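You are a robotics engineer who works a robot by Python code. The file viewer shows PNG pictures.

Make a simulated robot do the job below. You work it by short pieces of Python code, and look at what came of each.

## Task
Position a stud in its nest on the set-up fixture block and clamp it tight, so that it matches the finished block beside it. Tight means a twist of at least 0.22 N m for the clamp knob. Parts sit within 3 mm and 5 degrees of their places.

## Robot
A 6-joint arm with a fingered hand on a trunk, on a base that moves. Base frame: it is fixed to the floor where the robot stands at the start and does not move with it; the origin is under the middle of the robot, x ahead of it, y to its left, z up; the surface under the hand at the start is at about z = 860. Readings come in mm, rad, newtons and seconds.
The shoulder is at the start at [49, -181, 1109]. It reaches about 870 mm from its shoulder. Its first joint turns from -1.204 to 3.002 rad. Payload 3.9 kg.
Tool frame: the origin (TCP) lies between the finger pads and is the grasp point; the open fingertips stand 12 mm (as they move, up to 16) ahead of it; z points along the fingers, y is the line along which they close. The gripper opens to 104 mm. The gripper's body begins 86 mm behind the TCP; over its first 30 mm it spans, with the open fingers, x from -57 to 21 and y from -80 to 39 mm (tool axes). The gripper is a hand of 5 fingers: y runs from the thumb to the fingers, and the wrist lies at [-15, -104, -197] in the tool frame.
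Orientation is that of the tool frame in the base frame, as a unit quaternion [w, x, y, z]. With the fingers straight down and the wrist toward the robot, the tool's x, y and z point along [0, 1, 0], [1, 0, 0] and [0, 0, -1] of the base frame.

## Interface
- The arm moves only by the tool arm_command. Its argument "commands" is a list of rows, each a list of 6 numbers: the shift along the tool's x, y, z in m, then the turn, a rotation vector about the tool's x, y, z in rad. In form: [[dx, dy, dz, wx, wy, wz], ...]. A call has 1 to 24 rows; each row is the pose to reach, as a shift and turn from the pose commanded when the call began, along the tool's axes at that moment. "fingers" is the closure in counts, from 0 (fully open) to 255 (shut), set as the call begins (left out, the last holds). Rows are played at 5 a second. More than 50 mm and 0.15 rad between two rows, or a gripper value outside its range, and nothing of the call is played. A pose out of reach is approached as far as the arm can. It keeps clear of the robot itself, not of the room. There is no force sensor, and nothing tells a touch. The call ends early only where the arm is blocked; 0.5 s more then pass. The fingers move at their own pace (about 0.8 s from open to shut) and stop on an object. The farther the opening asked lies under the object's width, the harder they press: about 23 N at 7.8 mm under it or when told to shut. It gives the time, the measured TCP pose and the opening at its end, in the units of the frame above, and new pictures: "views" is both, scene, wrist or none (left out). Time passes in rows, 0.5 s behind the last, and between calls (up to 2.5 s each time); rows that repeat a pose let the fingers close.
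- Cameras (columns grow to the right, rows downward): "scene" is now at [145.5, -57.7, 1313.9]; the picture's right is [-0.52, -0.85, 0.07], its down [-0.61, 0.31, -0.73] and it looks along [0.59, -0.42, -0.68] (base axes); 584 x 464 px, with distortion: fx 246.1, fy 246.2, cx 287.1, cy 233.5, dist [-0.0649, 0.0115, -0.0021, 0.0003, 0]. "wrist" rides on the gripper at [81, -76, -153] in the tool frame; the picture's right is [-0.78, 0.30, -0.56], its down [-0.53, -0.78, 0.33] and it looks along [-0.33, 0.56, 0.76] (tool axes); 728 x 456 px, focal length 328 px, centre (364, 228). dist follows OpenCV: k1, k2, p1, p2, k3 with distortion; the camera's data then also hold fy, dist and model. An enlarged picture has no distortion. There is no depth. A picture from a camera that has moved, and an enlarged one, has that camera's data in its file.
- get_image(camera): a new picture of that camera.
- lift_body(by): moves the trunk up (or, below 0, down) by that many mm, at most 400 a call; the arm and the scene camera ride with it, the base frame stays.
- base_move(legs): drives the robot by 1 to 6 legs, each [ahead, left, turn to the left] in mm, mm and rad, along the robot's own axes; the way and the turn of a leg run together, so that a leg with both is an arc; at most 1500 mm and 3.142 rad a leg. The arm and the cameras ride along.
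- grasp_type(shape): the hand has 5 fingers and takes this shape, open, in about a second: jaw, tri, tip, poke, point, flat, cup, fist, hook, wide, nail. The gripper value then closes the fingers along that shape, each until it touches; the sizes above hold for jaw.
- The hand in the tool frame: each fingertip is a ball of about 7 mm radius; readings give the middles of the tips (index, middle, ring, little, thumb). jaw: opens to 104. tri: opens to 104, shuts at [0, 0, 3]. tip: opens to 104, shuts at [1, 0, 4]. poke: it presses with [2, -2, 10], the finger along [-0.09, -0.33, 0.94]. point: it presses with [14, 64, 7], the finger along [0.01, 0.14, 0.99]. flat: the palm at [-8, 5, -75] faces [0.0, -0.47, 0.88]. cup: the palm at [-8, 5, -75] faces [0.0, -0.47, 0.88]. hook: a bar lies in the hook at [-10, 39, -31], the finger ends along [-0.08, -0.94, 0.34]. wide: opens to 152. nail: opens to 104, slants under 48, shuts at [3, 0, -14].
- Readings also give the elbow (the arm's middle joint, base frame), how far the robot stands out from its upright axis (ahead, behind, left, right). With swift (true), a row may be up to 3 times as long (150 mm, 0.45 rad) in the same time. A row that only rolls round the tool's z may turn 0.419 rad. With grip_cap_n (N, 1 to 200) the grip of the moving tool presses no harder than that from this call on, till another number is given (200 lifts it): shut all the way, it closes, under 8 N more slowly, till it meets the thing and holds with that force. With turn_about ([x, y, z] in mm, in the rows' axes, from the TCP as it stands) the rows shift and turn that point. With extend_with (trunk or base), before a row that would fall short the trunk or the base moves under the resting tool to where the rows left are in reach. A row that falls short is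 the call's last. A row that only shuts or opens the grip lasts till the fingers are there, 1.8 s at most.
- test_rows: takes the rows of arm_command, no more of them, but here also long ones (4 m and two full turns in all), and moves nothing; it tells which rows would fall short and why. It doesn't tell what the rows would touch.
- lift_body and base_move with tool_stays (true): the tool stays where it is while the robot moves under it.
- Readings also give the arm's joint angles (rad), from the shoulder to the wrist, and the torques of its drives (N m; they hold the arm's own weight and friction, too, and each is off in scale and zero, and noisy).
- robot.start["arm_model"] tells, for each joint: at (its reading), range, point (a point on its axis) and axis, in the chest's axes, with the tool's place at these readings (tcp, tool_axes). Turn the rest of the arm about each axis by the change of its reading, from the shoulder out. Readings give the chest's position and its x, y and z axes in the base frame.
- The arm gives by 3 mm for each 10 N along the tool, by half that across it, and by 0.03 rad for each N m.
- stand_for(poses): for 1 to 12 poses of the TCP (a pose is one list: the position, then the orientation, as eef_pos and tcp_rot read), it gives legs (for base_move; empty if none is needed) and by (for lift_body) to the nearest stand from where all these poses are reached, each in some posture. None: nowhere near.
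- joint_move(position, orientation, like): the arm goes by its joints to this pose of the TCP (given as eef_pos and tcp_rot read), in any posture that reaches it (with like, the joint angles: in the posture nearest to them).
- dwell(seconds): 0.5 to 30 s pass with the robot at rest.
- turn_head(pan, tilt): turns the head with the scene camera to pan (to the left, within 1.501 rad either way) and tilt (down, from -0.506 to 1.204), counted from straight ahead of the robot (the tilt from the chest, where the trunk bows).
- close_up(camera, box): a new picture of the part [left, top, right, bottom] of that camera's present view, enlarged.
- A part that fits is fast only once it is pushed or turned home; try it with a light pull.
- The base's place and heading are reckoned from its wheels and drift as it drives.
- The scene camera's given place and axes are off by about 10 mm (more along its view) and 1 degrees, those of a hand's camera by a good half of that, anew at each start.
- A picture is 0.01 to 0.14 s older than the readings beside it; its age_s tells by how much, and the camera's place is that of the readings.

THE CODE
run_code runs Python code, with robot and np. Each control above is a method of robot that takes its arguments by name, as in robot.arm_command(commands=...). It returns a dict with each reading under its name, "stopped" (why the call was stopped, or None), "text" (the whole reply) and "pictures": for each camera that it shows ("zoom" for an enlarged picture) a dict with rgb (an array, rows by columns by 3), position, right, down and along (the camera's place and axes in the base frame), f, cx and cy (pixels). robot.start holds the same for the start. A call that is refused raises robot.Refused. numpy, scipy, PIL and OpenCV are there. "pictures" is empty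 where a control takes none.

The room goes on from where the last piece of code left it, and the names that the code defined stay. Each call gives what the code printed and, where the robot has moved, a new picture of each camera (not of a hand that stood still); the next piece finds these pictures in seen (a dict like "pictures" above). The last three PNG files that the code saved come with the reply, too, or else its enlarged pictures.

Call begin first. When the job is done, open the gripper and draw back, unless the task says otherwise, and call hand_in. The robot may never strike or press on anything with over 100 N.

Request:
begin()

```text
The code runs in /workdir/runs/start0.
clock: 0.0
eef_pos: [295.2, -415.1, 1217.9]
tcp_rot: [-0.001, 0.707, 0.707, 0.0]
finger_gap: 103.6
shape: jaw
fingertips: [[6.2, 57.8, 3.2], [-11.1, 59.5, 3.5], [-28.0, 58.3, -0.4], [-43.5, 57.2, -20.0], [0.6, -58.7, 1.3]]
joint angles: [1.103, 1.934, 0.0, 2.107, 2.035, -1.662, 0.497]
joint torques: [1.54, 7.34, -0.45, -3.04, -0.96, 0.64, -0.05]
elbow: [-31.1, -488.6, 1199.5]
trunk travel left (down, up): [-220.0, 237.0]
robot x, y, heading: [-3.8, 0.6, -0.0]
stands out: [371.0, 284.0, 284.0, 572.0]
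chest position: [9.4, -3.3, 1114.3]
chest axes: [[0.989, 0.0006, -0.1478], [0.0, 1.0, 0.0039], [0.1478, -0.0038, 0.989]]
head pan, tilt: [-0.555, 0.627]
at 0 s; pictures: scene, wrist
```

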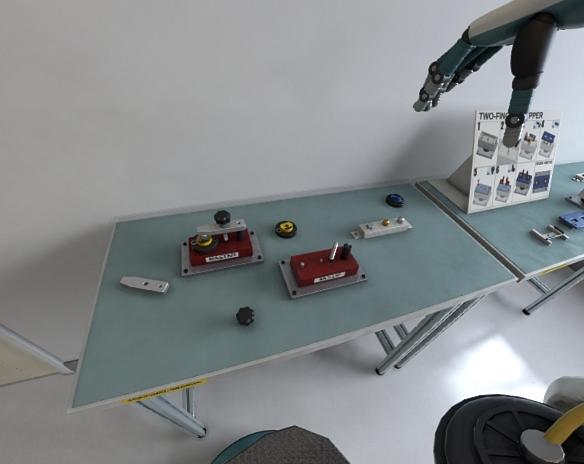

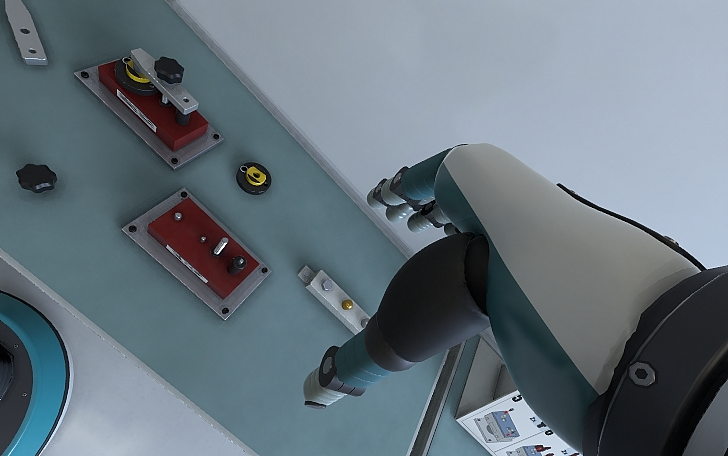

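```python
import numpy as np
from PIL import Image
print(robot.start.keys())
print(robot.start['text'])
print(robot.start['arm_model'])
for k,v in robot.start['pictures'].items():
    print(k,{a:b for a,b in v.items() if a!='rgb'})
def cu(cam,box,name):
    r=robot.close_up(camera=cam,box=box)
    p=r['pictures']['zoom']
    Image.fromarray(p['rgb']).save(name)
    print(name,p['rgb'].shape,{a:b for a,b in p.items() if a!='rgb'})
    return p
z1=cu('wrist',[65,35,235,180],'a.png')
z2=cu('wrist',[115,175,285,325],'b.png')
z3=cu('scene',[170,195,280,285],'c.png')
```

```text
dict_keys(['stopped', 'text', 'clock', 'eef_pos', 'tcp_rot', 'finger_gap', 'shape', 'fingertips', 'joint angles', 'joint torques', 'elbow', 'trunk travel left (down, up)', 'robot x, y, heading', 'stands out', 'chest position', 'chest axes', 'head pan, tilt', 'pictures', 'arm_model'])
clock: 0.0
eef_pos: [295.2, -415.1, 1217.9]
tcp_rot: [-0.001, 0.707, 0.707, 0.0]
finger_gap: 103.6
shape: jaw
fingertips: [[6.2, 57.8, 3.2], [-11.1, 59.5, 3.5], [-28.0, 58.3, -0.4], [-43.5, 57.2, -20.0], [0.6, -58.7, 1.3]]
joint angles: [1.103, 1.934, 0.0, 2.107, 2.035, -1.662, 0.497]
joint torques: [1.54, 7.34, -0.45, -3.04, -0.96, 0.64, -0.05]
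elbow: [-31.1, -488.6, 1199.5]
trunk travel left (down, up): [-220.0, 237.0]
robot x, y, heading: [-3.8, 0.6, -0.0]
stands out: [371.0, 284.0, 284.0, 572.0]
chest position: [9.4, -3.3, 1114.3]
chest axes: [[0.989, 0.0006, -0.1478], [0.0, 1.0, 0.0039], [0.1478, -0.0038, 0.989]]
head pan, tilt: [-0.555, 0.627]
{'at': [1.10357, 1.9347, 0.0, 2.10591, 2.03436, -1.66138, 0.49724], 'range': [[-1.15192, 2.96706], [-0.40143, 2.56563], [0.0, 0.0], [0.03491, 2.51327], [-2.86234, 2.86234], [-2.00713, 2.00713], [-3.00197, 3.00197]], 'point': [[39.6, -107.3, 1.4], [39.5, -177.0, 1.7], [7.9, -269.7, 18.0], [-52.4, -485.9, 82.6], [-0.4, -463.4, 166.8], [133.5, -418.9, 329.2], [172.7, -419.2, 290.6]], 'axis': [[-0.0006, -1.0, 0.0038], [-0.4503, -0.0031, -0.8929], [0.0, 0.0, 0.0], [-0.8342, 0.3579, 0.4194], [0.5496, 0.4788, 0.6846], [0.3335, -0.8771, 0.3457], [0.7131, -0.0052, -0.7011]], 'slides': [False, False, False, False, False, False, False], 'tcp': [265.9, -405.2, 149.4], 'tool_axes': [[0.001, 1.0, -0.0063], [0.9891, -0.0001, 0.1476], [0.1476, -0.0064, -0.989]]}
scene {'position': array([ 145.5,  -57.7, 1313.9]), 'right': array([-0.5214, -0.8501,  0.0746]), 'down': array([-0.6126,  0.312 , -0.7262]), 'along': array([ 0.594 , -0.4243, -0.6835]), 'f': 246.1, 'cx': 287.1, 'cy': 233.5, 'fy': 246.2, 'dist': array([-0.0649,  0.0115, -0.0021,  0.0003,  0.    ]), 'model': 'radial', 'age_s': 0.044}
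wrist {'position': array([ 218.4, -333.9, 1370.3]), 'right': array([ 0.2966, -0.7765,  0.5558]), 'down': array([-0.7764, -0.535 , -0.3331]), 'along': array([ 0.5561, -0.3327, -0.7616]), 'f': 328.1, 'cx': 364.0, 'cy': 228.0, 'age_s': 0.036}
a.png (456, 728, 3) {'position': array([ 218.4, -333.9, 1370.3]), 'right': array([ 0.2966, -0.7765,  0.5558]), 'down': array([-0.7764, -0.535 , -0.3331]), 'along': array([ 0.5561, -0.3327, -0.7616]), 'f': 1031.8, 'cx': 1037.0, 'cy': 607.0, 'age_s': 0.036}
b.png (456, 728, 3) {'position': array([ 218.4, -333.9, 1370.3]), 'right': array([ 0.2966, -0.7765,  0.5558]), 'down': array([-0.7764, -0.535 , -0.3331]), 'along': array([ 0.5561, -0.3327, -0.7616]), 'f': 997.4, 'cx': 862.6, 'cy': 161.1, 'age_s': 0.036}
c.png (462, 584, 3) {'position': array([ 145.5,  -57.7, 1313.9]), 'right': array([-0.5214, -0.8501,  0.0746]), 'down': array([-0.6126,  0.312 , -0.7262]), 'along': array([ 0.594 , -0.4243, -0.6835]), 'f': 1242.2, 'cx': 610.9, 'cy': 196.4, 'age_s': 0.044}
at 0 s; pictures: a.png, b.png, c.png
```

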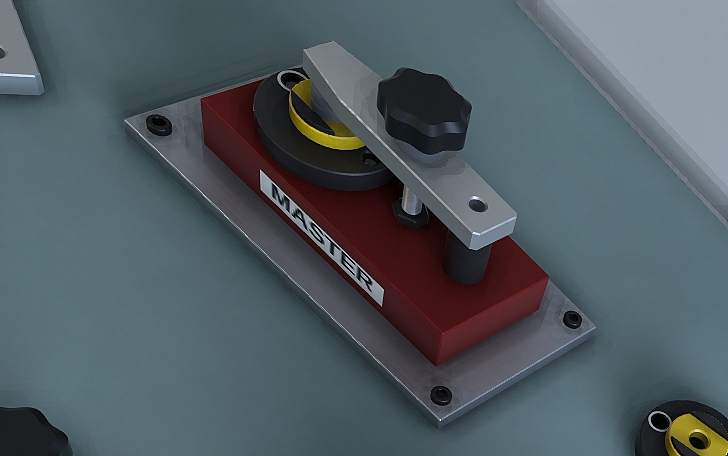

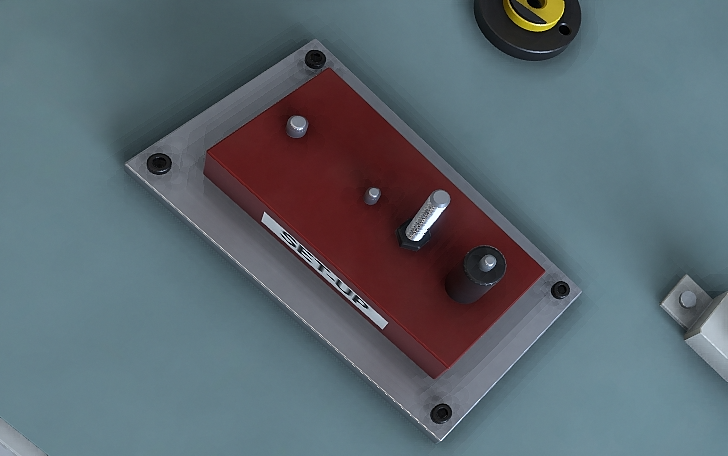

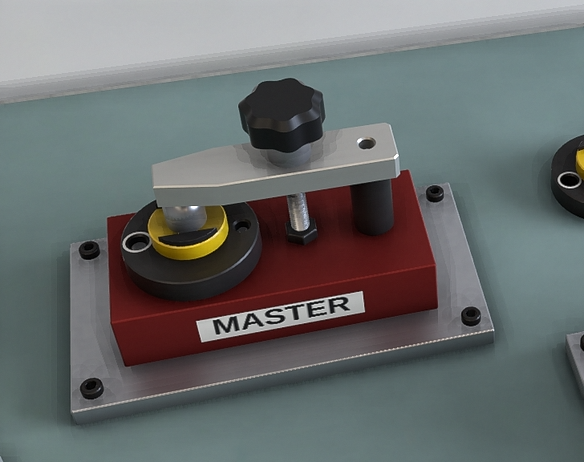

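```python
z4=cu('wrist',[215,145,295,210],'a.png')
z5=cu('wrist',[285,250,395,345],'b.png')
z6=cu('scene',[335,180,425,252],'c.png')
```

```text
a.png (456, 728, 3) {'position': array([ 218.4, -333.9, 1370.3]), 'right': array([ 0.2966, -0.7765,  0.5558]), 'down': array([-0.7764, -0.535 , -0.3331]), 'along': array([ 0.5561, -0.3327, -0.7616]), 'f': 2301.7, 'cx': 1128.7, 'cy': 582.3, 'age_s': 0.036}
b.png (456, 728, 3) {'position': array([ 218.4, -333.9, 1370.3]), 'right': array([ 0.2966, -0.7765,  0.5558]), 'down': array([-0.7764, -0.535 , -0.3331]), 'along': array([ 0.5561, -0.3327, -0.7616]), 'f': 1574.8, 'cx': 479.2, 'cy': -105.6, 'age_s': 0.036}
c.png (462, 584, 3) {'position': array([ 145.5,  -57.7, 1313.9]), 'right': array([-0.5214, -0.8501,  0.0746]), 'down': array([-0.6126,  0.312 , -0.7262]), 'along': array([ 0.594 , -0.4243, -0.6835]), 'f': 1547.0, 'cx': -301.8, 'cy': 342.2, 'age_s': 0.044}
at 0 s; pictures: a.png, b.png, c.png
```

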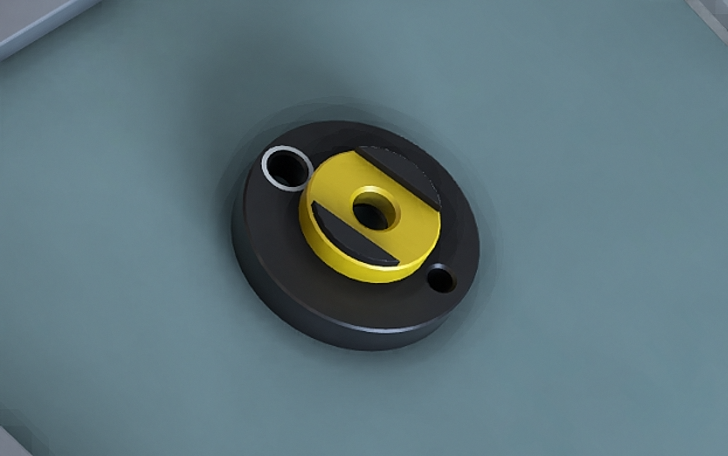

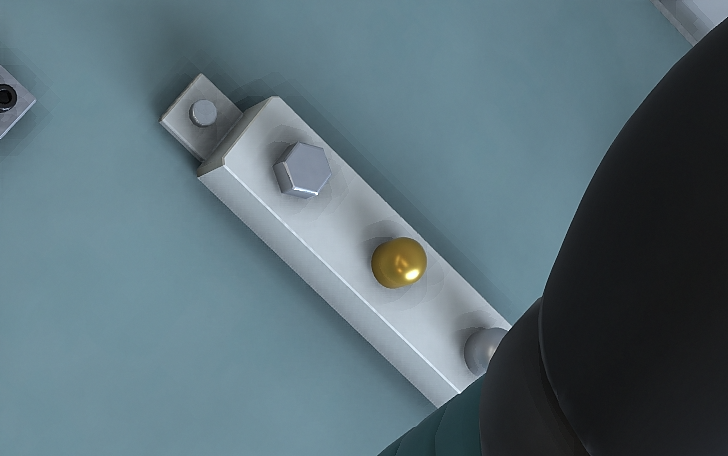

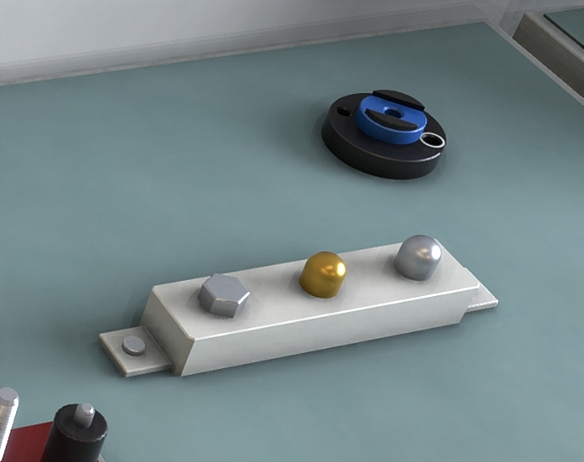

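```python
z7=cu('scene',[105,250,195,322],'a.png')
z8=cu('scene',[200,280,290,352],'b.png')
z9=cu('scene',[270,212,380,302],'c.png')
```

```text
a.png (462, 584, 3) {'position': array([ 145.5,  -57.7, 1313.9]), 'right': array([-0.5214, -0.8501,  0.0746]), 'down': array([-0.6126,  0.312 , -0.7262]), 'along': array([ 0.594 , -0.4243, -0.6835]), 'f': 1473.8, 'cx': 1140.8, 'cy': -97.4, 'age_s': 0.044}
b.png (462, 584, 3) {'position': array([ 145.5,  -57.7, 1313.9]), 'right': array([-0.5214, -0.8501,  0.0746]), 'down': array([-0.6126,  0.312 , -0.7262]), 'along': array([ 0.594 , -0.4243, -0.6835]), 'f': 1515.0, 'cx': 558.1, 'cy': -287.1, 'age_s': 0.044}
c.png (462, 584, 3) {'position': array([ 145.5,  -57.7, 1313.9]), 'right': array([-0.5214, -0.8501,  0.0746]), 'down': array([-0.6126,  0.312 , -0.7262]), 'along': array([ 0.594 , -0.4243, -0.6835]), 'f': 1245.9, 'cx': 96.6, 'cy': 109.5, 'age_s': 0.044}
at 0 s; pictures: a.png, b.png, c.png
```

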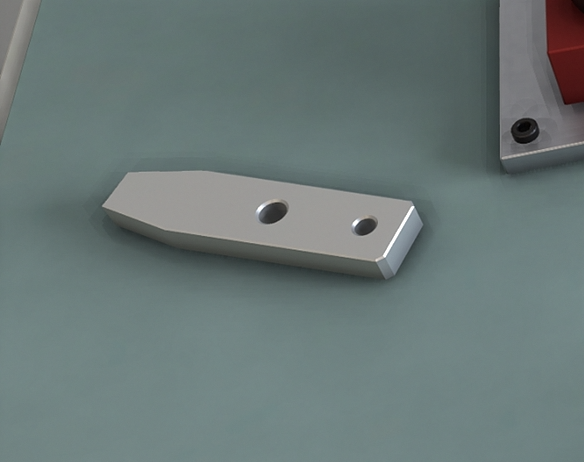

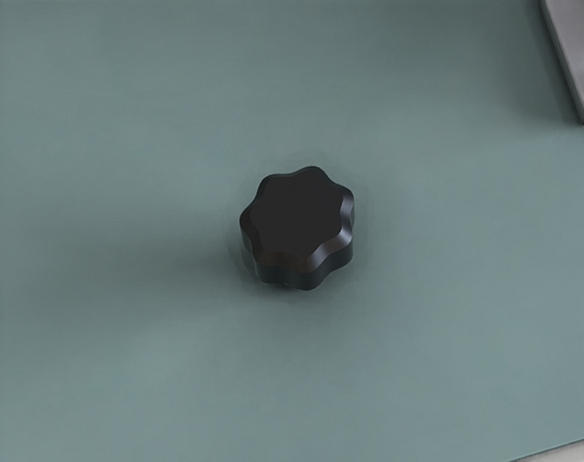

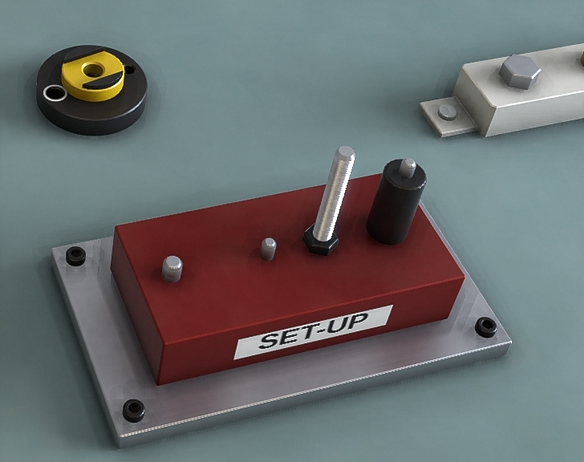

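```python
import cv2
from scipy.spatial.transform import Rotation as Rot
np.set_printoptions(precision=2,suppress=True,linewidth=150)
def ray(p,u,v):
    if 'dist' in p and p.get('dist') is not None:
        K=np.array([[p['f'],0,p['cx']],[0,p.get('fy',p['f']),p['cy']],[0,0,1]])
        x,y=cv2.undistortPoints(np.array([[[u,v]]],float),K,np.array(p['dist']))[0,0]
    else:
        x=(u-p['cx'])/p['f'];y=(v-p['cy'])/p['f']
    d=x*np.array(p['right'])+y*np.array(p['down'])+np.array(p['along'])
    return np.array(p['position']),d/np.linalg.norm(d)
def onz(p,u,v,z):
    o,d=ray(p,u,v); return o+d*(z-o[2])/d[2]
def tri(rays):
    A=np.zeros((3,3));b=np.zeros(3)
    for o,d in rays:
        M=np.eye(3)-np.outer(d,d);A+=M;b+=M@o
    x=np.linalg.solve(A,b)
    return x,[np.linalg.norm(np.cross(x-o,d)) for o,d in rays]
print('setup screws')
for a,b in [((159,163),(134,409)),((315,60),(76,255)),((441,412),(485,326))]:
    print(tri([ray(z2,*a),ray(z9,*b)]))
print('big dowel',tri([ray(z2,297,123),ray(z9,172,262)]))
print('small dowel',tri([ray(z2,374,192),ray(z9,269,242)]))
print('screw top',tri([ray(z2,441,198),ray(z9,345,152)]))
print('heel pin',tri([ray(z2,489,261),ray(z9,409,162)]))
print('nest hole',tri([ray(z4,376,208),ray(z9,93,69)]))
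print('hex',tri([ray(z5,307,168),ray(z6,226,290)]))
print('brass',tri([ray(z5,402,262),ray(z6,324,270)]))
print('master knob',tri([ray(z1,428,97),ray(z3,281,103)]))
print('strap',onz(z7,273,211,868),onz(z7,365,225,868),onz(z7,118,190,868))
print('knob',onz(z8,298,213,885))
print('dome',onz(z6,419,255,888))
print('blue',onz(z6,393,113,878))
```

```text
setup screws
(array([ 361.95, -244.63,  886.66]), [np.float64(1.1712008376551244), np.float64(1.1712008376550558)])
(array([ 439.19, -264.72,  887.79]), [np.float64(0.32739146772661226), np.float64(0.3273914677264177)])
(array([ 320.21, -395.46,  895.37]), [np.float64(1.7140110254413818), np.float64(1.7140110254411973)])
big dowel (array([ 393.57, -280.18,  923.44]), [np.float64(0.1813157173333891), np.float64(0.18131571733336033)])
small dowel (array([ 382.44, -320.84,  925.7 ]), [np.float64(0.619566430952804), np.float64(0.6195664309527436)])
screw top (array([ 375.91, -343.55,  974.  ]), [np.float64(0.39162027732976173), np.float64(0.39162027732976246)])
heel pin (array([ 366.95, -372.81,  962.89]), [np.float64(0.585859388271863), np.float64(0.585859388271936)])
nest hole (array([ 530.2 , -329.05,  899.22]), [np.float64(1.4905539719223857), np.float64(1.490553971922331)])
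hex (array([ 417.07, -508.16,  920.19]), [np.float64(0.12465695231694292), np.float64(0.12465695231703004)])
brass (array([ 403.95, -549.61,  924.63]), [np.float64(0.237672651808766), np.float64(0.23767265180892538)])
master knob (array([ 538.83, -170.5 ,  984.61]), [np.float64(1.2605548588133095), np.float64(1.260554858813464)])
strap [537.36  14.07 868.  ] [516.96 -11.45 868.  ] [570.81  57.48 868.  ]
knob [ 366.04 -138.05  885.  ]
dome [ 415.69 -644.88  888.  ]
blue [ 507.61 -742.67  878.  ]
at 0 s; pictures: none, as the robot has not moved
```

```python
R0=np.array([[0,1,0],[1,0,0],[0,0,-1.]])
def Rz(a): return Rot.from_euler('z',a,degrees=True).as_matrix()
def Ry(a): return Rot.from_euler('y',a,degrees=True).as_matrix()
def Rx(a): return Rot.from_euler('x',a,degrees=True).as_matrix()
def Ryaw(a): return Rz(a)@R0
def q2R(q): return Rot.from_quat([q[1],q[2],q[3],q[0]]).as_matrix()
def R2q(R):
    q=Rot.from_matrix(R).as_quat(); return [q[3],q[0],q[1],q[2]]
class S: pass
S.last=robot.start
S.p=np.array(robot.start['eef_pos'],float); S.R=R0.copy()
def meas(r=None):
    r=r or S.last
    return np.array(r['eef_pos'],float),q2R(r['tcp_rot'])
def rowto(p,R,p0=None,R0_=None):
    p0=S.p if p0 is None else p0; R0_=S.R if R0_ is None else R0_
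    return list(R0_.T@(np.array(p)-p0)/1000)+list(Rot.from_matrix(R0_.T@R).as_rotvec())
def yawof(R):
    M=R@R0.T; return np.degrees(np.arctan2(M[1,0],M[0,0]))
def test(poses):
    r=robot.test_rows(commands=[[float(x) for x in rowto(p,R)] for p,R in poses])
    return r['text']
print(robot.start['eef_pos'],robot.start['tcp_rot'])
for yaw in [-120,-90,-60,-30,0,30,60,90,120,150]:
    print(yaw,test([([380,-340,1100],Ryaw(0)),([380,-340,1100],Ryaw(yaw/2)),([380,-340,1100],Ryaw(yaw)),([380,-340,960],Ryaw(yaw))]))
```

```text
[295.2, -415.1, 1217.9] [-0.001, 0.707, 0.707, 0.0]
-120 would fall short: row 1, 2, 3, 4 (row 1: the arm can't take that pose from this posture; short by 133.0 mm and 0.0 rad; no clear posture reaches the last pose from here; it does with the base 100.0 mm ahead and 0.0 to the left; it does with the tool turned by [0.227, -0.14, 0.0] rad about the base axes; with extend_with the robot looks for a place from which the rows are in reach)
fingertips at the last pose, as now bent (base frame): [[356.0, -391.0, 960.0], [341.0, -383.0, 959.0], [326.0, -375.0, 963.0], [314.0, -365.0, 982.0], [410.0, -287.0, 961.0]]
-90 would fall short: row 1, 2, 3, 4 (row 1: the arm can't take that pose from this posture; short by 133.0 mm and 0.0 rad; the last pose is in reach with the trunk moved by 200.0 mm; with extend_with the robot looks for a place from which the rows are in reach)
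fingertips at the last pose, as now bent (base frame): [[386.0, -396.0, 960.0], [369.0, -397.0, 959.0], [352.0, -397.0, 963.0], [337.0, -395.0, 982.0], [380.0, -279.0, 961.0]]
-60 would fall short: row 1, 2, 3, 4 (row 1: the arm can't take that pose from this posture; short by 133.0 mm and 0.0 rad; another posture of the arm reaches the last pose; with extend_with the robot looks for a place from which the rows are in reach)
fingertips at the last pose, as now bent (base frame): [[414.0, -385.0, 960.0], [400.0, -394.0, 959.0], [385.0, -403.0, 963.0], [371.0, -408.0, 982.0], [351.0, -287.0, 961.0]]
-30 would fall short: row 1, 2, 4 (row 1: the arm can't take that pose from this posture; short by 133.0 mm and 0.0 rad; the last pose is in reach with the trunk moved by 50.0 mm; with extend_with the robot looks for a place from which the rows are in reach)
fingertips at the last pose, as now bent (base frame): [[433.0, -361.0, 960.0], [426.0, -377.0, 959.0], [417.0, -391.0, 963.0], [408.0, -403.0, 982.0], [329.0, -308.0, 961.0]]
0 would fall short: row 1, 2, 3, 4 (row 1: the arm can't take that pose from this posture; short by 133.0 mm and 0.0 rad; the last pose is in reach with the trunk moved by -200.0 mm; with extend_with the robot looks for a place from which the rows are in reach)
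fingertips at the last pose, as now bent (base frame): [[438.0, -332.0, 960.0], [439.0, -349.0, 959.0], [439.0, -366.0, 963.0], [437.0, -381.0, 982.0], [321.0, -338.0, 961.0]]
30 would fall short: row 1, 2, 3, 4 (row 1: the arm can't take that pose from this posture; short by 133.0 mm and 0.0 rad; the last pose is in reach with the trunk moved by -200.0 mm; with extend_with the robot looks for a place from which the rows are in reach)
fingertips at the last pose, as now bent (base frame): [[427.0, -303.0, 960.0], [437.0, -318.0, 959.0], [445.0, -332.0, 963.0], [451.0, -346.0, 982.0], [329.0, -367.0, 961.0]]
60 would fall short: row 1, 2, 3, 4 (row 1: the arm can't take that pose from this posture; short by 133.0 mm and 0.0 rad; the last pose is in reach with the trunk moved by -150.0 mm; with extend_with the robot looks for a place from which the rows are in reach)
fingertips at the last pose, as now bent (base frame): [[404.0, -284.0, 960.0], [419.0, -292.0, 959.0], [434.0, -301.0, 963.0], [446.0, -310.0, 982.0], [350.0, -389.0, 961.0]]
90 would fall short: row 1, 2, 3 (row 1: the arm can't take that pose from this posture; short by 133.0 mm and 0.0 rad; another posture of the arm reaches the last pose; with extend_with the robot looks for a place from which the rows are in reach)
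fingertips at the last pose, as now bent (base frame): [[374.0, -280.0, 960.0], [391.0, -279.0, 959.0], [408.0, -279.0, 963.0], [423.0, -281.0, 982.0], [380.0, -397.0, 961.0]]
120 would fall short: row 1, 2, 3, 4 (row 1: the arm can't take that pose from this posture; short by 133.0 mm and 0.0 rad; another posture of the arm reaches the last pose; with extend_with the robot looks for a place from which the rows are in reach)
fingertips at the last pose, as now bent (base frame): [[346.0, -290.0, 960.0], [360.0, -281.0, 959.0], [375.0, -273.0, 963.0], [389.0, -267.0, 982.0], [409.0, -389.0, 961.0]]
150 would fall short: row 1, 2, 3, 4 (row 1: the arm can't take that pose from this posture; short by 133.0 mm and 0.0 rad; another posture of the arm reaches the last pose; with extend_with the robot looks for a place from which the rows are in reach)
fingertips at the last pose, as now bent (base frame): [[327.0, -314.0, 960.0], [334.0, -299.0, 959.0], [343.0, -284.0, 963.0], [352.0, -272.0, 982.0], [431.0, -367.0, 961.0]]
at 0 s; pictures: scene, wrist
```

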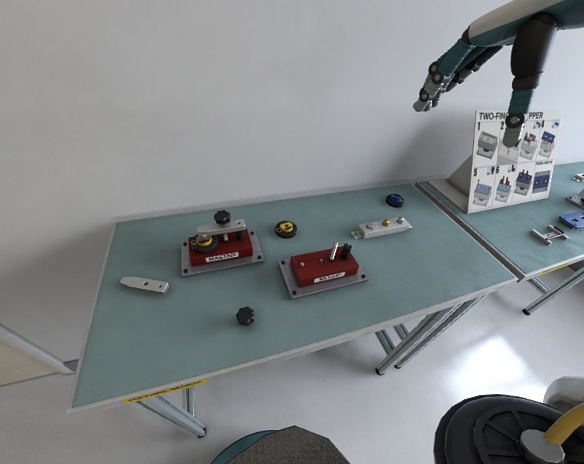

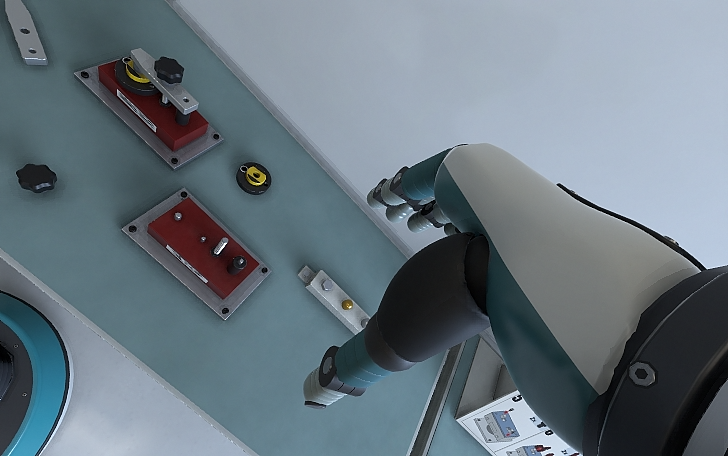

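```python
from scipy.optimize import least_squares
am=robot.start['arm_model']
qa=np.array(am['at']);P=np.array(am['point']);AX=np.array(am['axis']);RNG=np.array(am['range'])
T0p=np.array(am['tcp']);T0R=np.array(am['tool_axes']).T
J=[0,1,3,4,5,6]
def rotm(ax,a):
    ax=ax/np.linalg.norm(ax);K=np.array([[0,-ax[2],ax[1]],[ax[2],0,-ax[0]],[-ax[1],ax[0],0]])
    return np.eye(3)+np.sin(a)*K+(1-np.cos(a))*K@K
def fk(q,full=False):
    R=np.eye(3);t=np.zeros(3);pts=[];axs=[]
    for j in J:
        pts.append(R@P[j]+t);axs.append(R@AX[j])
        Rj=rotm(AX[j],q[j]-qa[j]);tj=P[j]-Rj@P[j]
        t=R@tj+t;R=R@Rj
    if full: return R@T0p+t,R@T0R,np.array(pts),np.array(axs)
    return R@T0p+t,R@T0R
def chest(r=None):
    r=r or S.last
    return np.array(r['chest position']),np.array(r['chest axes']).T
def ik(p,R,q0,ch,it=60):
    cp,cR=ch;pc=cR.T@(np.array(p)-cp);Rc=cR.T@R
    q=np.array(q0,float)
    for i in range(it):
        a,B,pts,axs=fk(q,True)
        e=np.r_[(pc-a)/300,Rot.from_matrix(Rc@B.T).as_rotvec()]
        if np.linalg.norm(e)<1e-4: break
        Jm=np.vstack([np.cross(axs,a-pts).T/300,axs.T])
        dq=np.linalg.solve(Jm.T@Jm+1e-3*np.eye(6),Jm.T@e)
        n=np.abs(dq).max()
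        if n>0.3: dq*=0.3/n
        q[J]+=dq
        q=np.clip(q,RNG[:,0],RNG[:,1])
    return q,np.linalg.norm(e)
def allik(p,R,ch,n=30):
    rs=np.random.RandomState(0);sol=[]
    for i in range(n):
        q,e=ik(p,R,rs.uniform(RNG[:,0],RNG[:,1]),ch)
        if e<1e-3 and not any(np.abs(q-s).max()<0.05 for s in sol): sol.append(q)
    return sol
cp,cR=chest()
a,B=fk(robot.start['joint angles']);print(cR@a+cp,cR@B)
for lift in [0,100,200]:
  for yaw in [-60,-30,0,30,60,90,120]:
    ch=(cp+[0,0,lift],cR if lift==0 else Ry(8.5*(1-lift/237)))
    print(lift,yaw)
    for s in allik([380,-340,960],Ryaw(yaw),ch,20):
        el=ch[1]@fk(s,True)[2][2]+ch[0]
        print('    ',s,el)
```

```text
[ 294.46 -408.56 1220.63] [[-0.  1. -0.]
 [ 1.  0. -0.]
 [-0. -0. -1.]]
0 -60
     [-0.04  2.5   0.    2.22 -1.63  1.03 -1.15] [ 126.98 -379.14 1363.92]
0 -30
0 0
0 30
0 60
0 90
     [ 0.61  1.11  0.    1.62 -1.31  1.92  1.91] [ 140.51 -477.4   992.37]
     [-0.05  1.82  0.    1.69 -0.68  1.31  1.53] [  94.33 -501.12 1182.95]
     [-0.02  2.16  0.    1.91  2.77 -1.11 -1.55] [ 109.55 -455.93 1284.78]
     [ 0.53  1.38  0.    2.01  2.14 -1.65 -0.94] [ 100.23 -505.07 1061.77]
0 120
     [-0.32  2.14  0.    1.61 -0.45  1.45  0.91] [ 155.2  -459.4  1254.98]
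100 -60
100 -30
100 0
100 30
100 60
100 90
     [ 0.26  1.12  0.    1.61 -1.36  1.7   1.72] [ 103.09 -478.2  1075.78]
     [-0.42  1.82  0.    1.7  -0.64  1.07  1.33] [ 115.4  -500.49 1271.62]
     [ 0.17  1.35  0.    2.02  1.99 -1.45 -1.11] [  84.73 -503.43 1143.95]
100 120
     [-0.64  2.14  0.    1.61 -0.42  1.22  0.76] [ 190.17 -458.57 1326.84]
200 -60
     [-0.97  2.28  0.    2.41  0.54 -1.21  2.88] [ 246.3  -430.43 1409.6 ]
     [-0.03  0.13  0.    2.22 -0.43 -1.8   0.9 ] [  60.31 -226.06  986.2 ]
200 -30
     [-0.24  0.49  0.    2.36  0.04 -1.57  0.79] [   2.55 -337.57 1026.12]
     [-0.24  1.27  0.    2.23 -2.57  1.3  -1.89] [  51.96 -496.8  1213.99]
     [-0.9   1.8   0.    2.38  0.15 -1.1   2.14] [ 128.22 -502.16 1338.5 ]
200 0
200 30
200 60
     [-0.29  1.27  0.    1.7  -1.28  0.97  1.94] [  47.07 -497.05 1214.73]
     [-0.68  1.66  0.    1.76 -0.73  0.58  1.63] [  89.95 -510.03 1318.53]
200 90
     [ 0.09  0.96  0.    1.5  -1.54  1.63  1.54] [  91.62 -451.94 1128.56]
     [ 0.03  1.05  0.    1.94  1.69 -1.53 -1.21] [  79.36 -467.76 1151.24]
     [-0.91  2.    0.    1.67 -0.26  0.78  0.91] [ 176.52 -481.64 1372.98]
200 120
     [-1.04  2.24  0.    1.54 -0.22  1.02  0.52] [ 242.41 -439.8  1390.43]
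at 0 s; pictures: none, as the robot has not moved
```

```python
import time
def chl(lift): return (cp+[0,0,lift],Ry(8.5*(1-lift/237)))
def yawrange(p,ch,y0=30):
    out=[]
    for s in allik(p,Ryaw(y0),ch,10):
        lim=[]
        for sg in (-1,1):
            q=s.copy();y=y0
            while abs(y-y0)<200:
                q2,e=ik(p,Ryaw(y+sg*10),q,ch,15)
                if e>2e-3 or np.abs(q2-q).max()>0.6: break
                q=q2;y+=sg*10
            lim.append(y)
        out.append((lim,np.round(s,1).tolist()))
    return out
t=time.time()
for lift in [0,200]:
  for x in [450,520,600]:
    for y in [-400,-250,-100]:
        print(lift,x,y,yawrange([x,y,960],chl(lift)))
print(time.time()-t)
```

```text
0 450 -400 []
0 450 -250 [([30, 70], [0.6, 0.7, 0.0, 2.4, 1.1, -1.9, 0.3])]
0 450 -100 []
0 520 -400 [([10, 60], [0.8, 1.0, 0.0, 1.4, -1.8, 1.6, 2.6]), ([10, 140], [-0.3, 2.0, 0.0, 1.5, -0.5, 0.7, 2.2]), ([-20, 60], [0.8, 0.9, 0.0, 1.8, 1.3, -1.7, -0.2])]
0 520 -250 [([20, 90], [-0.3, 2.4, 0.0, 1.9, -0.4, 0.3, 2.4]), ([30, 70], [0.9, 0.7, 0.0, 1.7, -2.1, 1.8, 2.9])]
0 520 -100 []
0 600 -400 [([0, 70], [1.1, 0.8, 0.0, 1.1, -2.2, 1.7, 2.4]), ([-90, 60], [1.1, 0.6, 0.0, 1.5, 0.9, -1.8, -0.4])]
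0 600 -250 [([20, 70], [1.0, 0.5, 0.0, 1.4, -2.3, 1.8, 2.7]), ([-70, 50], [1.0, 0.2, 0.0, 1.7, 0.6, -2.0, -0.3])]
0 600 -100 [([20, 80], [1.0, 0.1, 0.0, 1.6, -2.7, 1.9, 2.8]), ([0, 30], [1.0, -0.2, 0.0, 1.7, 0.1, -2.0, -0.3])]
200 450 -400 [([20, 90], [-0.8, 1.8, 0.0, 1.7, -0.3, 0.2, 1.7]), ([-90, 90], [-0.2, 1.2, 0.0, 2.0, 1.3, -0.9, -0.2])]
200 450 -250 [([30, 100], [0.1, 0.8, 0.0, 1.9, -2.1, 1.2, 2.8]), ([-100, 90], [0.0, 0.5, 0.0, 2.2, 0.7, -1.5, -0.2])]
200 450 -100 [([20, 100], [0.1, 0.2, 0.0, 2.1, -2.7, 1.6, 2.8])]
200 520 -400 [([10, 120], [0.3, 0.9, 0.0, 1.3, -1.9, 1.2, 2.3]), ([-110, 90], [0.3, 0.8, 0.0, 1.7, 1.1, -1.3, -0.4]), ([0, 50], [-1.0, 2.4, 0.0, 1.4, -2.5, -0.4, -1.8])]
200 520 -250 [([20, 100], [0.3, 0.6, 0.0, 1.6, -2.2, 1.3, 2.7]), ([-100, 90], [0.3, 0.3, 0.0, 1.9, 0.6, -1.6, -0.3])]
200 520 -100 [([20, 110], [0.3, 0.2, 0.0, 1.8, -2.7, 1.5, 2.7]), ([20, 80], [0.3, -0.3, 0.0, 1.9, 0.0, -1.6, -0.5])]
200 600 -400 [([0, 60], [0.6, 0.7, 0.0, 0.9, -2.1, 1.3, 2.2]), ([-120, 70], [0.6, 0.5, 0.0, 1.3, 0.9, -1.4, -0.6])]
200 600 -250 [([10, 100], [0.5, 0.5, 0.0, 1.3, -2.3, 1.3, 2.5]), ([-130, 110], [0.5, 0.2, 0.0, 1.6, 0.5, -1.5, -0.4])]
200 600 -100 [([20, 120], [0.5, 0.1, 0.0, 1.5, -2.7, 1.4, 2.7]), ([0, 120], [0.5, -0.2, 0.0, 1.6, 0.1, -1.5, -0.5])]
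6.425169467926025
at 0 s; pictures: none, as the robot has not moved
```

```python
def upd(r,sync=True):
    S.last=r
    if sync: S.p,S.R=meas(r)
    return r
r=upd(robot.lift_body(by=200)); print(r['text'])
r=upd(robot.base_move(legs=[[-100,0,0]])); print(r['text'])
```

```text
clock: 3.1
eef_pos: [293.7, -413.8, 1417.3]
tcp_rot: [-0.002, 0.706, 0.708, 0.002]
finger_gap: 103.6
shape: jaw
fingertips: [[6.2, 57.8, 3.2], [-11.1, 59.5, 3.5], [-28.0, 58.3, -0.4], [-43.5, 57.2, -20.0], [0.6, -58.7, 1.3]]
joint angles: [0.759, 2.058, 0.0, 2.073, 2.056, -1.44, 0.442]
joint torques: [1.84, 9.03, -0.59, -4.01, -0.94, 0.69, -0.08]
elbow: [-73.8, -473.3, 1449.6]
trunk travel left (down, up): [-420.0, 37.0]
robot x, y, heading: [-3.8, 0.6, -0.0]
stands out: [370.0, 284.0, 284.0, 558.0]
chest position: [-29.2, -6.0, 1317.5]
chest axes: [[1.0, 0.0, -0.004], [0.0, 1.0, 0.0041], [0.004, -0.0041, 1.0]]
head pan, tilt: [-0.555, 0.627]
clock: 5.0
eef_pos: [193.7, -414.3, 1419.4]
tcp_rot: [0.0, 0.708, 0.707, 0.001]
finger_gap: 103.5
shape: jaw
fingertips: [[6.2, 57.8, 3.2], [-11.1, 59.5, 3.5], [-28.0, 58.3, -0.4], [-43.5, 57.2, -20.0], [0.6, -58.7, 1.3]]
joint angles: [0.752, 2.065, 0.0, 2.07, 2.056, -1.435, 0.438]
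joint torques: [1.95, 9.49, -0.61, -4.27, -0.93, 0.7, -0.08]
elbow: [-176.7, -472.4, 1452.8]
trunk travel left (down, up): [-419.0, 38.0]
robot x, y, heading: [-100.3, -0.9, -0.005]
stands out: [370.0, 284.0, 284.0, 557.0]
chest position: [-131.7, -4.3, 1316.8]
chest axes: [[1.0, -0.0001, -0.0032], [0.0002, 1.0, 0.0038], [0.0032, -0.0038, 1.0]]
head pan, tilt: [-0.555, 0.627]
at 5 s; pictures: scene, wrist
```

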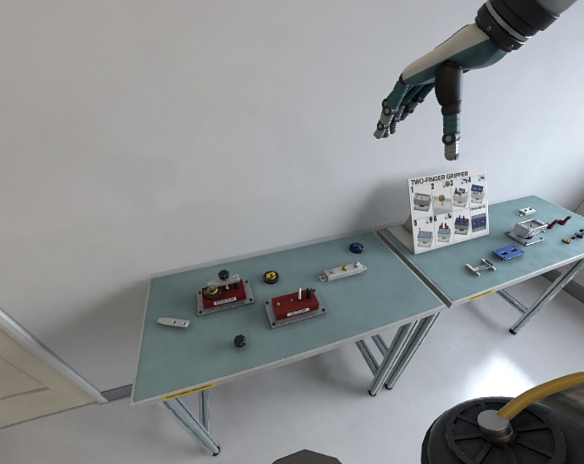

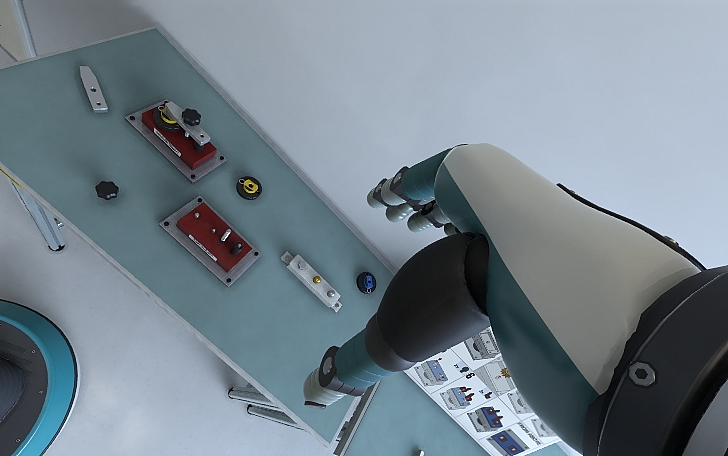

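```python
def interp(p0,R0_,p1,R1,step=40,astep=0.12):
    rv=Rot.from_matrix(R0_.T@R1).as_rotvec()
    n=int(max(1,np.ceil(np.linalg.norm(np.array(p1)-p0)/step),np.ceil(np.linalg.norm(rv)/astep)))
    return [(p0+(np.array(p1)-p0)*k/n,R0_@Rot.from_rotvec(rv*k/n).as_matrix()) for k in range(1,n+1)]
def play(poses,**kw):
    r=None
    for i in range(0,len(poses),24):
        ch=poses[i:i+24]
        rows=[[float(x) for x in rowto(p,R)] for p,R in ch]
        r=robot.arm_command(commands=rows,**kw)
        S.last=r
        if r['stopped']:
            print('STOPPED',r['stopped']); print(r['text']); S.p,S.R=meas(r); return r
        S.p,S.R=np.array(ch[-1][0],float),ch[-1][1]
    return r
def st(tag=''):
    p,R=meas()
    print(tag,'p',p,'err',p-S.p,'rot err deg',np.degrees(Rot.from_matrix(R@S.R.T).as_rotvec()),'yaw %.1f'%yawof(R),'gap',S.last['finger_gap'],'q',np.array(S.last['joint angles']),'t',S.last['clock'])
def go(p,R=None,step=40,astep=0.12,hold=0,quiet=False,**kw):
    R=S.R if R is None else R
    ps=interp(S.p,S.R,np.array(p,float),R,step,astep); ps+=[ps[-1]]*hold
    r=play(ps,**kw)
    if not quiet: st()
    return r
r=upd(robot.turn_head(pan=-0.5,tilt=0.85))
print(test([([300,-380,1250],Ryaw(0)),([390,-330,1080],Ryaw(0))]))
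for yaw in [-90,-60,60,90]:
    print(yaw,test([([300,-380,1250],Ryaw(0)),([390,-330,1080],Ryaw(0)),([380,-340,980],Ryaw(0)),([380,-340,980],Ryaw(yaw))]).split('\n')[0])
```

```text
would fall short: row 1, 2 (row 1: the arm can't take that pose from this posture; short by 151.0 mm and 0.0 rad; another posture of the arm reaches the last pose; with extend_with the robot looks for a place from which the rows are in reach)
fingertips at the last pose, as now bent (base frame): [[449.0, -322.0, 1078.0], [450.0, -339.0, 1077.0], [450.0, -356.0, 1081.0], [448.0, -371.0, 1100.0], [332.0, -328.0, 1079.0]]
-90 would fall short: row 1, 2, 3, 4 (row 1: the arm can't take that pose from this posture; short by 151.0 mm and 0.0 rad; another posture of the arm reaches the last pose; with extend_with the robot looks for a place from which the rows are in reach)
-60 would fall short: row 1, 2, 3, 4 (row 1: the arm can't take that pose from this posture; short by 151.0 mm and 0.0 rad; another posture of the arm reaches the last pose; with extend_with the robot looks for a place from which the rows are in reach)
60 would fall short: row 1, 2, 3, 4 (row 1: the arm can't take that pose from this posture; short by 151.0 mm and 0.0 rad; another posture of the arm reaches the last pose; with extend_with the robot looks for a place from which the rows are in reach)
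90 would fall short: row 1, 2, 3, 4 (row 1: the arm can't take that pose from this posture; short by 151.0 mm and 0.0 rad; another posture of the arm reaches the last pose; with extend_with the robot looks for a place from which the rows are in reach)
at 6 s; pictures: scene, wrist
```

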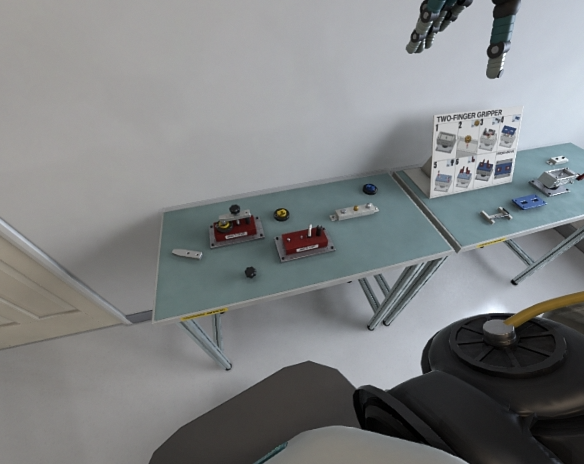

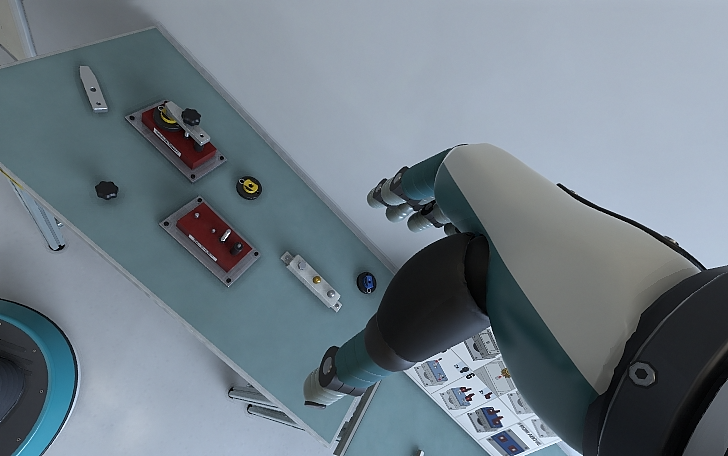

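```python
def trace(poses,q=None,ch=None,verbose=True,p0=None,R0_=None):
    q=np.array(S.last['joint angles']) if q is None else q
    ch=chest() if ch is None else ch
    p,R=(S.p,S.R) if p0 is None else (p0,R0_)
    ok=True
    for p1,R1 in poses:
        for pp,RR in interp(p,R,np.array(p1,float),R1,30,0.1):
            q,e=ik(pp,RR,q,ch,20)
            if e>3e-3: ok=False
            if verbose>1: print(pp,q,round(e,4))
        if verbose: print('->',np.array(p1),'%.0f'%yawof(R1),q,round(e,4),ok)
        p,R=np.array(p1,float),R1
    return q,ok
trace([([300,-380,1250],Ryaw(0)),([390,-330,1080],Ryaw(0)),([380,-340,980],Ryaw(0))],verbose=2)
for p in ([390,-330,1080],[380,-340,980]):
    print(allik(p,Ryaw(0),chest()))
```

```text
[ 209.31 -409.49 1395.29] [ 0.83  1.82  0.    2.12  1.88 -1.6   0.54] 0.0001
[ 224.43 -404.57 1371.07] [ 0.83  1.68  0.    2.16  1.77 -1.66  0.59] 0.0156
[ 239.54 -399.66 1346.86] [ 0.73  1.71  0.    2.2   1.73 -1.56  0.62] 0.0435
[ 254.66 -394.74 1322.64] [ 0.66  1.67  0.    2.23  1.65 -1.53  0.65] 0.0543
[ 269.77 -389.83 1298.43] [ 0.58  1.62  0.    2.25  1.58 -1.5   0.67] 0.0569
[ 284.89 -384.91 1274.21] [ 0.49  1.61  0.    2.26  1.51 -1.43  0.69] 0.0527
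[ 300. -380. 1250.] [ 0.36  1.64  0.    2.27  1.45 -1.31  0.71] 0.0383
-> [ 300 -380 1250] 0 [ 0.36  1.64  0.    2.27  1.45 -1.31  0.71] 0.0383 False
[ 312.86 -372.86 1225.71] [ 0.35  1.48  0.    2.27  1.31 -1.4   0.7 ] 0.009
[ 325.71 -365.71 1201.43] [ 0.41  1.21  0.    2.26  1.14 -1.61  0.64] 0.0001
[ 338.57 -358.57 1177.14] [ 0.44  1.    0.    2.24  0.98 -1.73  0.55] 0.0
[ 351.43 -351.43 1152.86] [ 0.44  0.83  0.    2.2   0.84 -1.79  0.46] 0.0
[ 364.29 -344.29 1128.57] [ 0.44  0.7   0.    2.16  0.7  -1.81  0.37] 0.0001
[ 377.14 -337.14 1104.29] [ 0.43  0.59  0.    2.1   0.59 -1.8   0.29] 0.0001
[ 390. -330. 1080.] [ 0.42  0.49  0.    2.04  0.49 -1.76  0.22] 0.0001
-> [ 390 -330 1080] 0 [ 0.42  0.49  0.    2.04  0.49 -1.76  0.22] 0.0001 False
[ 387.5 -332.5 1055. ] [ 0.36  0.5   0.    2.03  0.48 -1.69  0.22] 0.0
[ 385. -335. 1030.] [ 0.3   0.5   0.    2.02  0.47 -1.62  0.21] 0.0
[ 382.5 -337.5 1005. ] [ 0.25  0.5   0.    1.99  0.45 -1.55  0.2 ] 0.0
[ 380. -340.  980.] [ 0.2   0.49  0.    1.96  0.44 -1.48  0.18] 0.0
-> [ 380 -340  980] 0 [ 0.2   0.49  0.    1.96  0.44 -1.48  0.18] 0.0 False
[array([ 0.42,  0.49,  0.  ,  2.04,  0.49, -1.76,  0.22]), array([-0.64,  2.38,  0.  ,  1.73, -1.33,  0.2 , -2.56]), array([ 0.44,  0.86,  0.  ,  1.78, -2.3 ,  1.5 , -2.98]), array([-0.62,  2.22,  0.  ,  2.07,  0.66, -0.39,  1.63])]
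[array([ 0.2 ,  0.49,  0.  ,  1.96,  0.44, -1.48,  0.18]), array([-0.94,  2.23,  0.  ,  1.86, -0.05, -0.3 ,  2.28])]
at 6 s; pictures: none, as the robot has not moved
```

```python
path=[([380,-400,1380],Ryaw(0)),([410,-370,1200],Ryaw(0)),([400,-330,1060],Ryaw(0))]
q,ok=trace(path)
t=test(path);print(t)
if 'would fall short' not in t:
    for p,R in path: go(p,R)
```

```text
-> [ 380 -400 1380] 0 [-0.1   2.57  0.    1.63  2.58 -0.77  0.04] 0.0609 False
-> [ 410 -370 1200] 0 [-0.35  2.39  0.    1.98  1.65 -0.38  0.82] 0.0 False
-> [ 400 -330 1060] 0 [-0.71  2.27  0.    2.    0.51 -0.33  1.79] 0.0 False
would fall short: row 1 (row 1: joint 2 at its end (1 is at the shoulder); short by 25.0 mm and 0.0 rad; another posture of the arm reaches the last pose; with extend_with the robot looks for a place from which the rows are in reach)
fingertips at the last pose, as now bent (base frame): [[459.0, -322.0, 1058.0], [460.0, -339.0, 1057.0], [460.0, -356.0, 1061.0], [458.0, -371.0, 1080.0], [342.0, -328.0, 1059.0]]
at 6 s; pictures: scene, wrist
```

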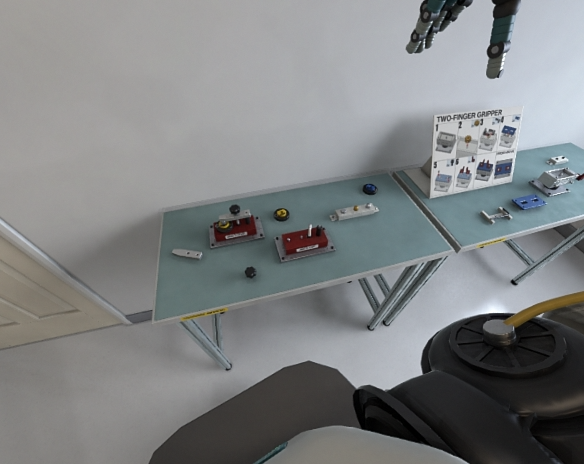

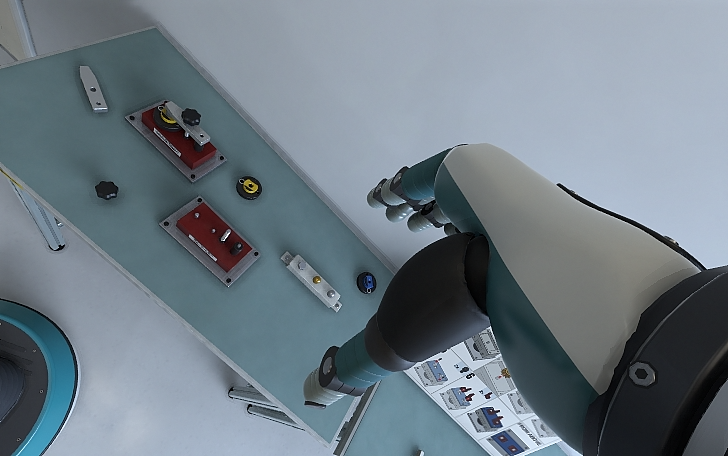

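```python
r=upd(robot.joint_move(position=[390,-330,1100],orientation=[float(x) for x in R2q(Ryaw(0))],like=[0.42,0.49,0,2.04,0.49,-1.76,0.22]))
print(r['text'])
```

```text
clock: 10.9
eef_pos: [389.8, -328.6, 1099.3]
tcp_rot: [0.001, 0.706, 0.708, -0.001]
finger_gap: 103.5
shape: jaw
fingertips: [[6.2, 57.8, 3.2], [-11.1, 59.5, 3.5], [-28.0, 58.3, -0.4], [-43.5, 57.2, -20.0], [0.6, -58.7, 1.3]]
joint angles: [0.478, 0.489, 0.0, 2.07, 0.499, -1.838, 0.229]
joint torques: [12.87, 6.79, -0.47, 4.34, -0.62, 0.78, 0.0]
elbow: [70.1, -337.5, 1068.2]
trunk travel left (down, up): [-419.0, 38.0]
robot x, y, heading: [-100.0, -0.9, -0.005]
stands out: [566.0, 284.0, 284.0, 410.0]
chest position: [-127.8, -3.2, 1316.4]
chest axes: [[1.0, 0.0, -0.0057], [0.0, 1.0, 0.0029], [0.0057, -0.0029, 1.0]]
head pan, tilt: [-0.501, 0.85]
at 11 s; pictures: scene, wrist
```

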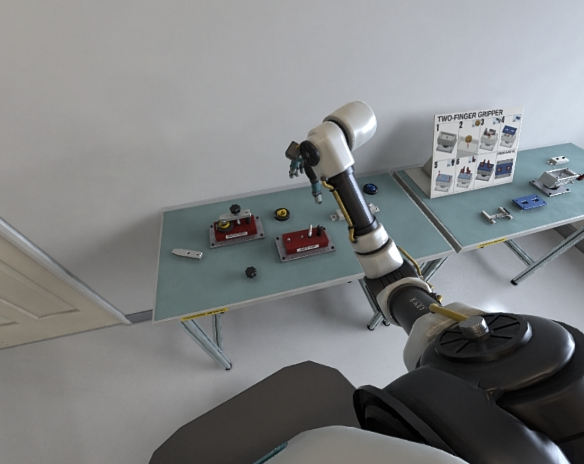

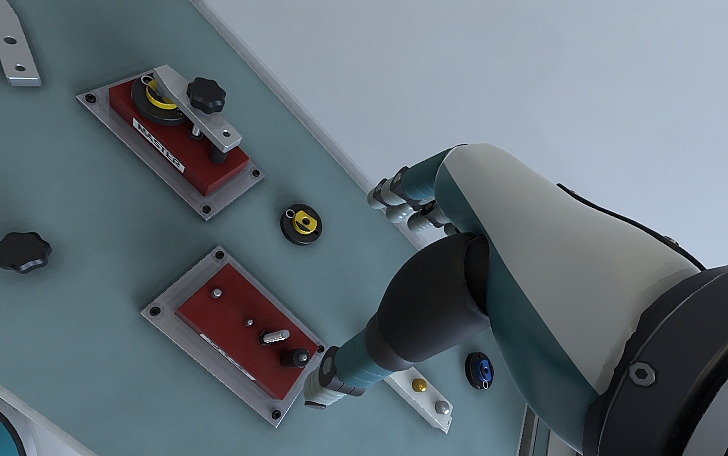

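```python
def zoom(cam,u,v,k=6):
    W,H=(728,456) if cam=='wrist' else (584,464)
    w,h=W/k,H/k
    u=min(max(u,w/2),W-w/2);v=min(max(v,h/2),H-h/2)
    r=robot.close_up(camera=cam,box=[int(round(u-w/2)),int(round(v-h/2)),int(round(u+w/2)),int(round(v+h/2))])
    p=dict(r['pictures']['zoom']);p['cam']=cam;p['tp'],p['tR']=meas();p['keys']=list(r.keys())
    return p
def save(p,name): Image.fromarray(p['rgb'] if isinstance(p,dict) else p).save(name)
t=time.time()
a=zoom('wrist',255,325);b=zoom('wrist',302,224);c=zoom('wrist',180,105)
print(time.time()-t)
save(a,'a.png');save(b,'b.png');save(c,'c.png')
print({k:v for k,v in a.items() if k!='rgb'})
tp,tR=meas();print(tR.T@(a['position']-tp),tR.T@a['right'],tR.T@a['down'],tR.T@a['along'])
```

```text
2.8286595344543457
{'position': array([ 312. , -247.8, 1253.4]), 'right': array([ 0.3 , -0.77,  0.56]), 'down': array([-0.77, -0.54, -0.33]), 'along': array([ 0.56, -0.33, -0.76]), 'f': 1957.8, 'cx': 1014.4, 'cy': -350.8, 'age_s': 0.041, 'cam': 'wrist', 'tp': array([ 389.8, -328.6, 1099.3]), 'tR': array([[-0.,  1.,  0.],
       [ 1.,  0., -0.],
       [-0., -0., -1.]]), 'keys': ['stopped', 'text', '5.97 times; it has an f, cx and cy of its own', 'pictures']}
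[  80.58  -77.57 -154.33] [-0.78  0.3  -0.56] [-0.54 -0.78  0.33] [-0.33  0.56  0.76]
at 11 s; pictures: a.png, b.png, c.png
```

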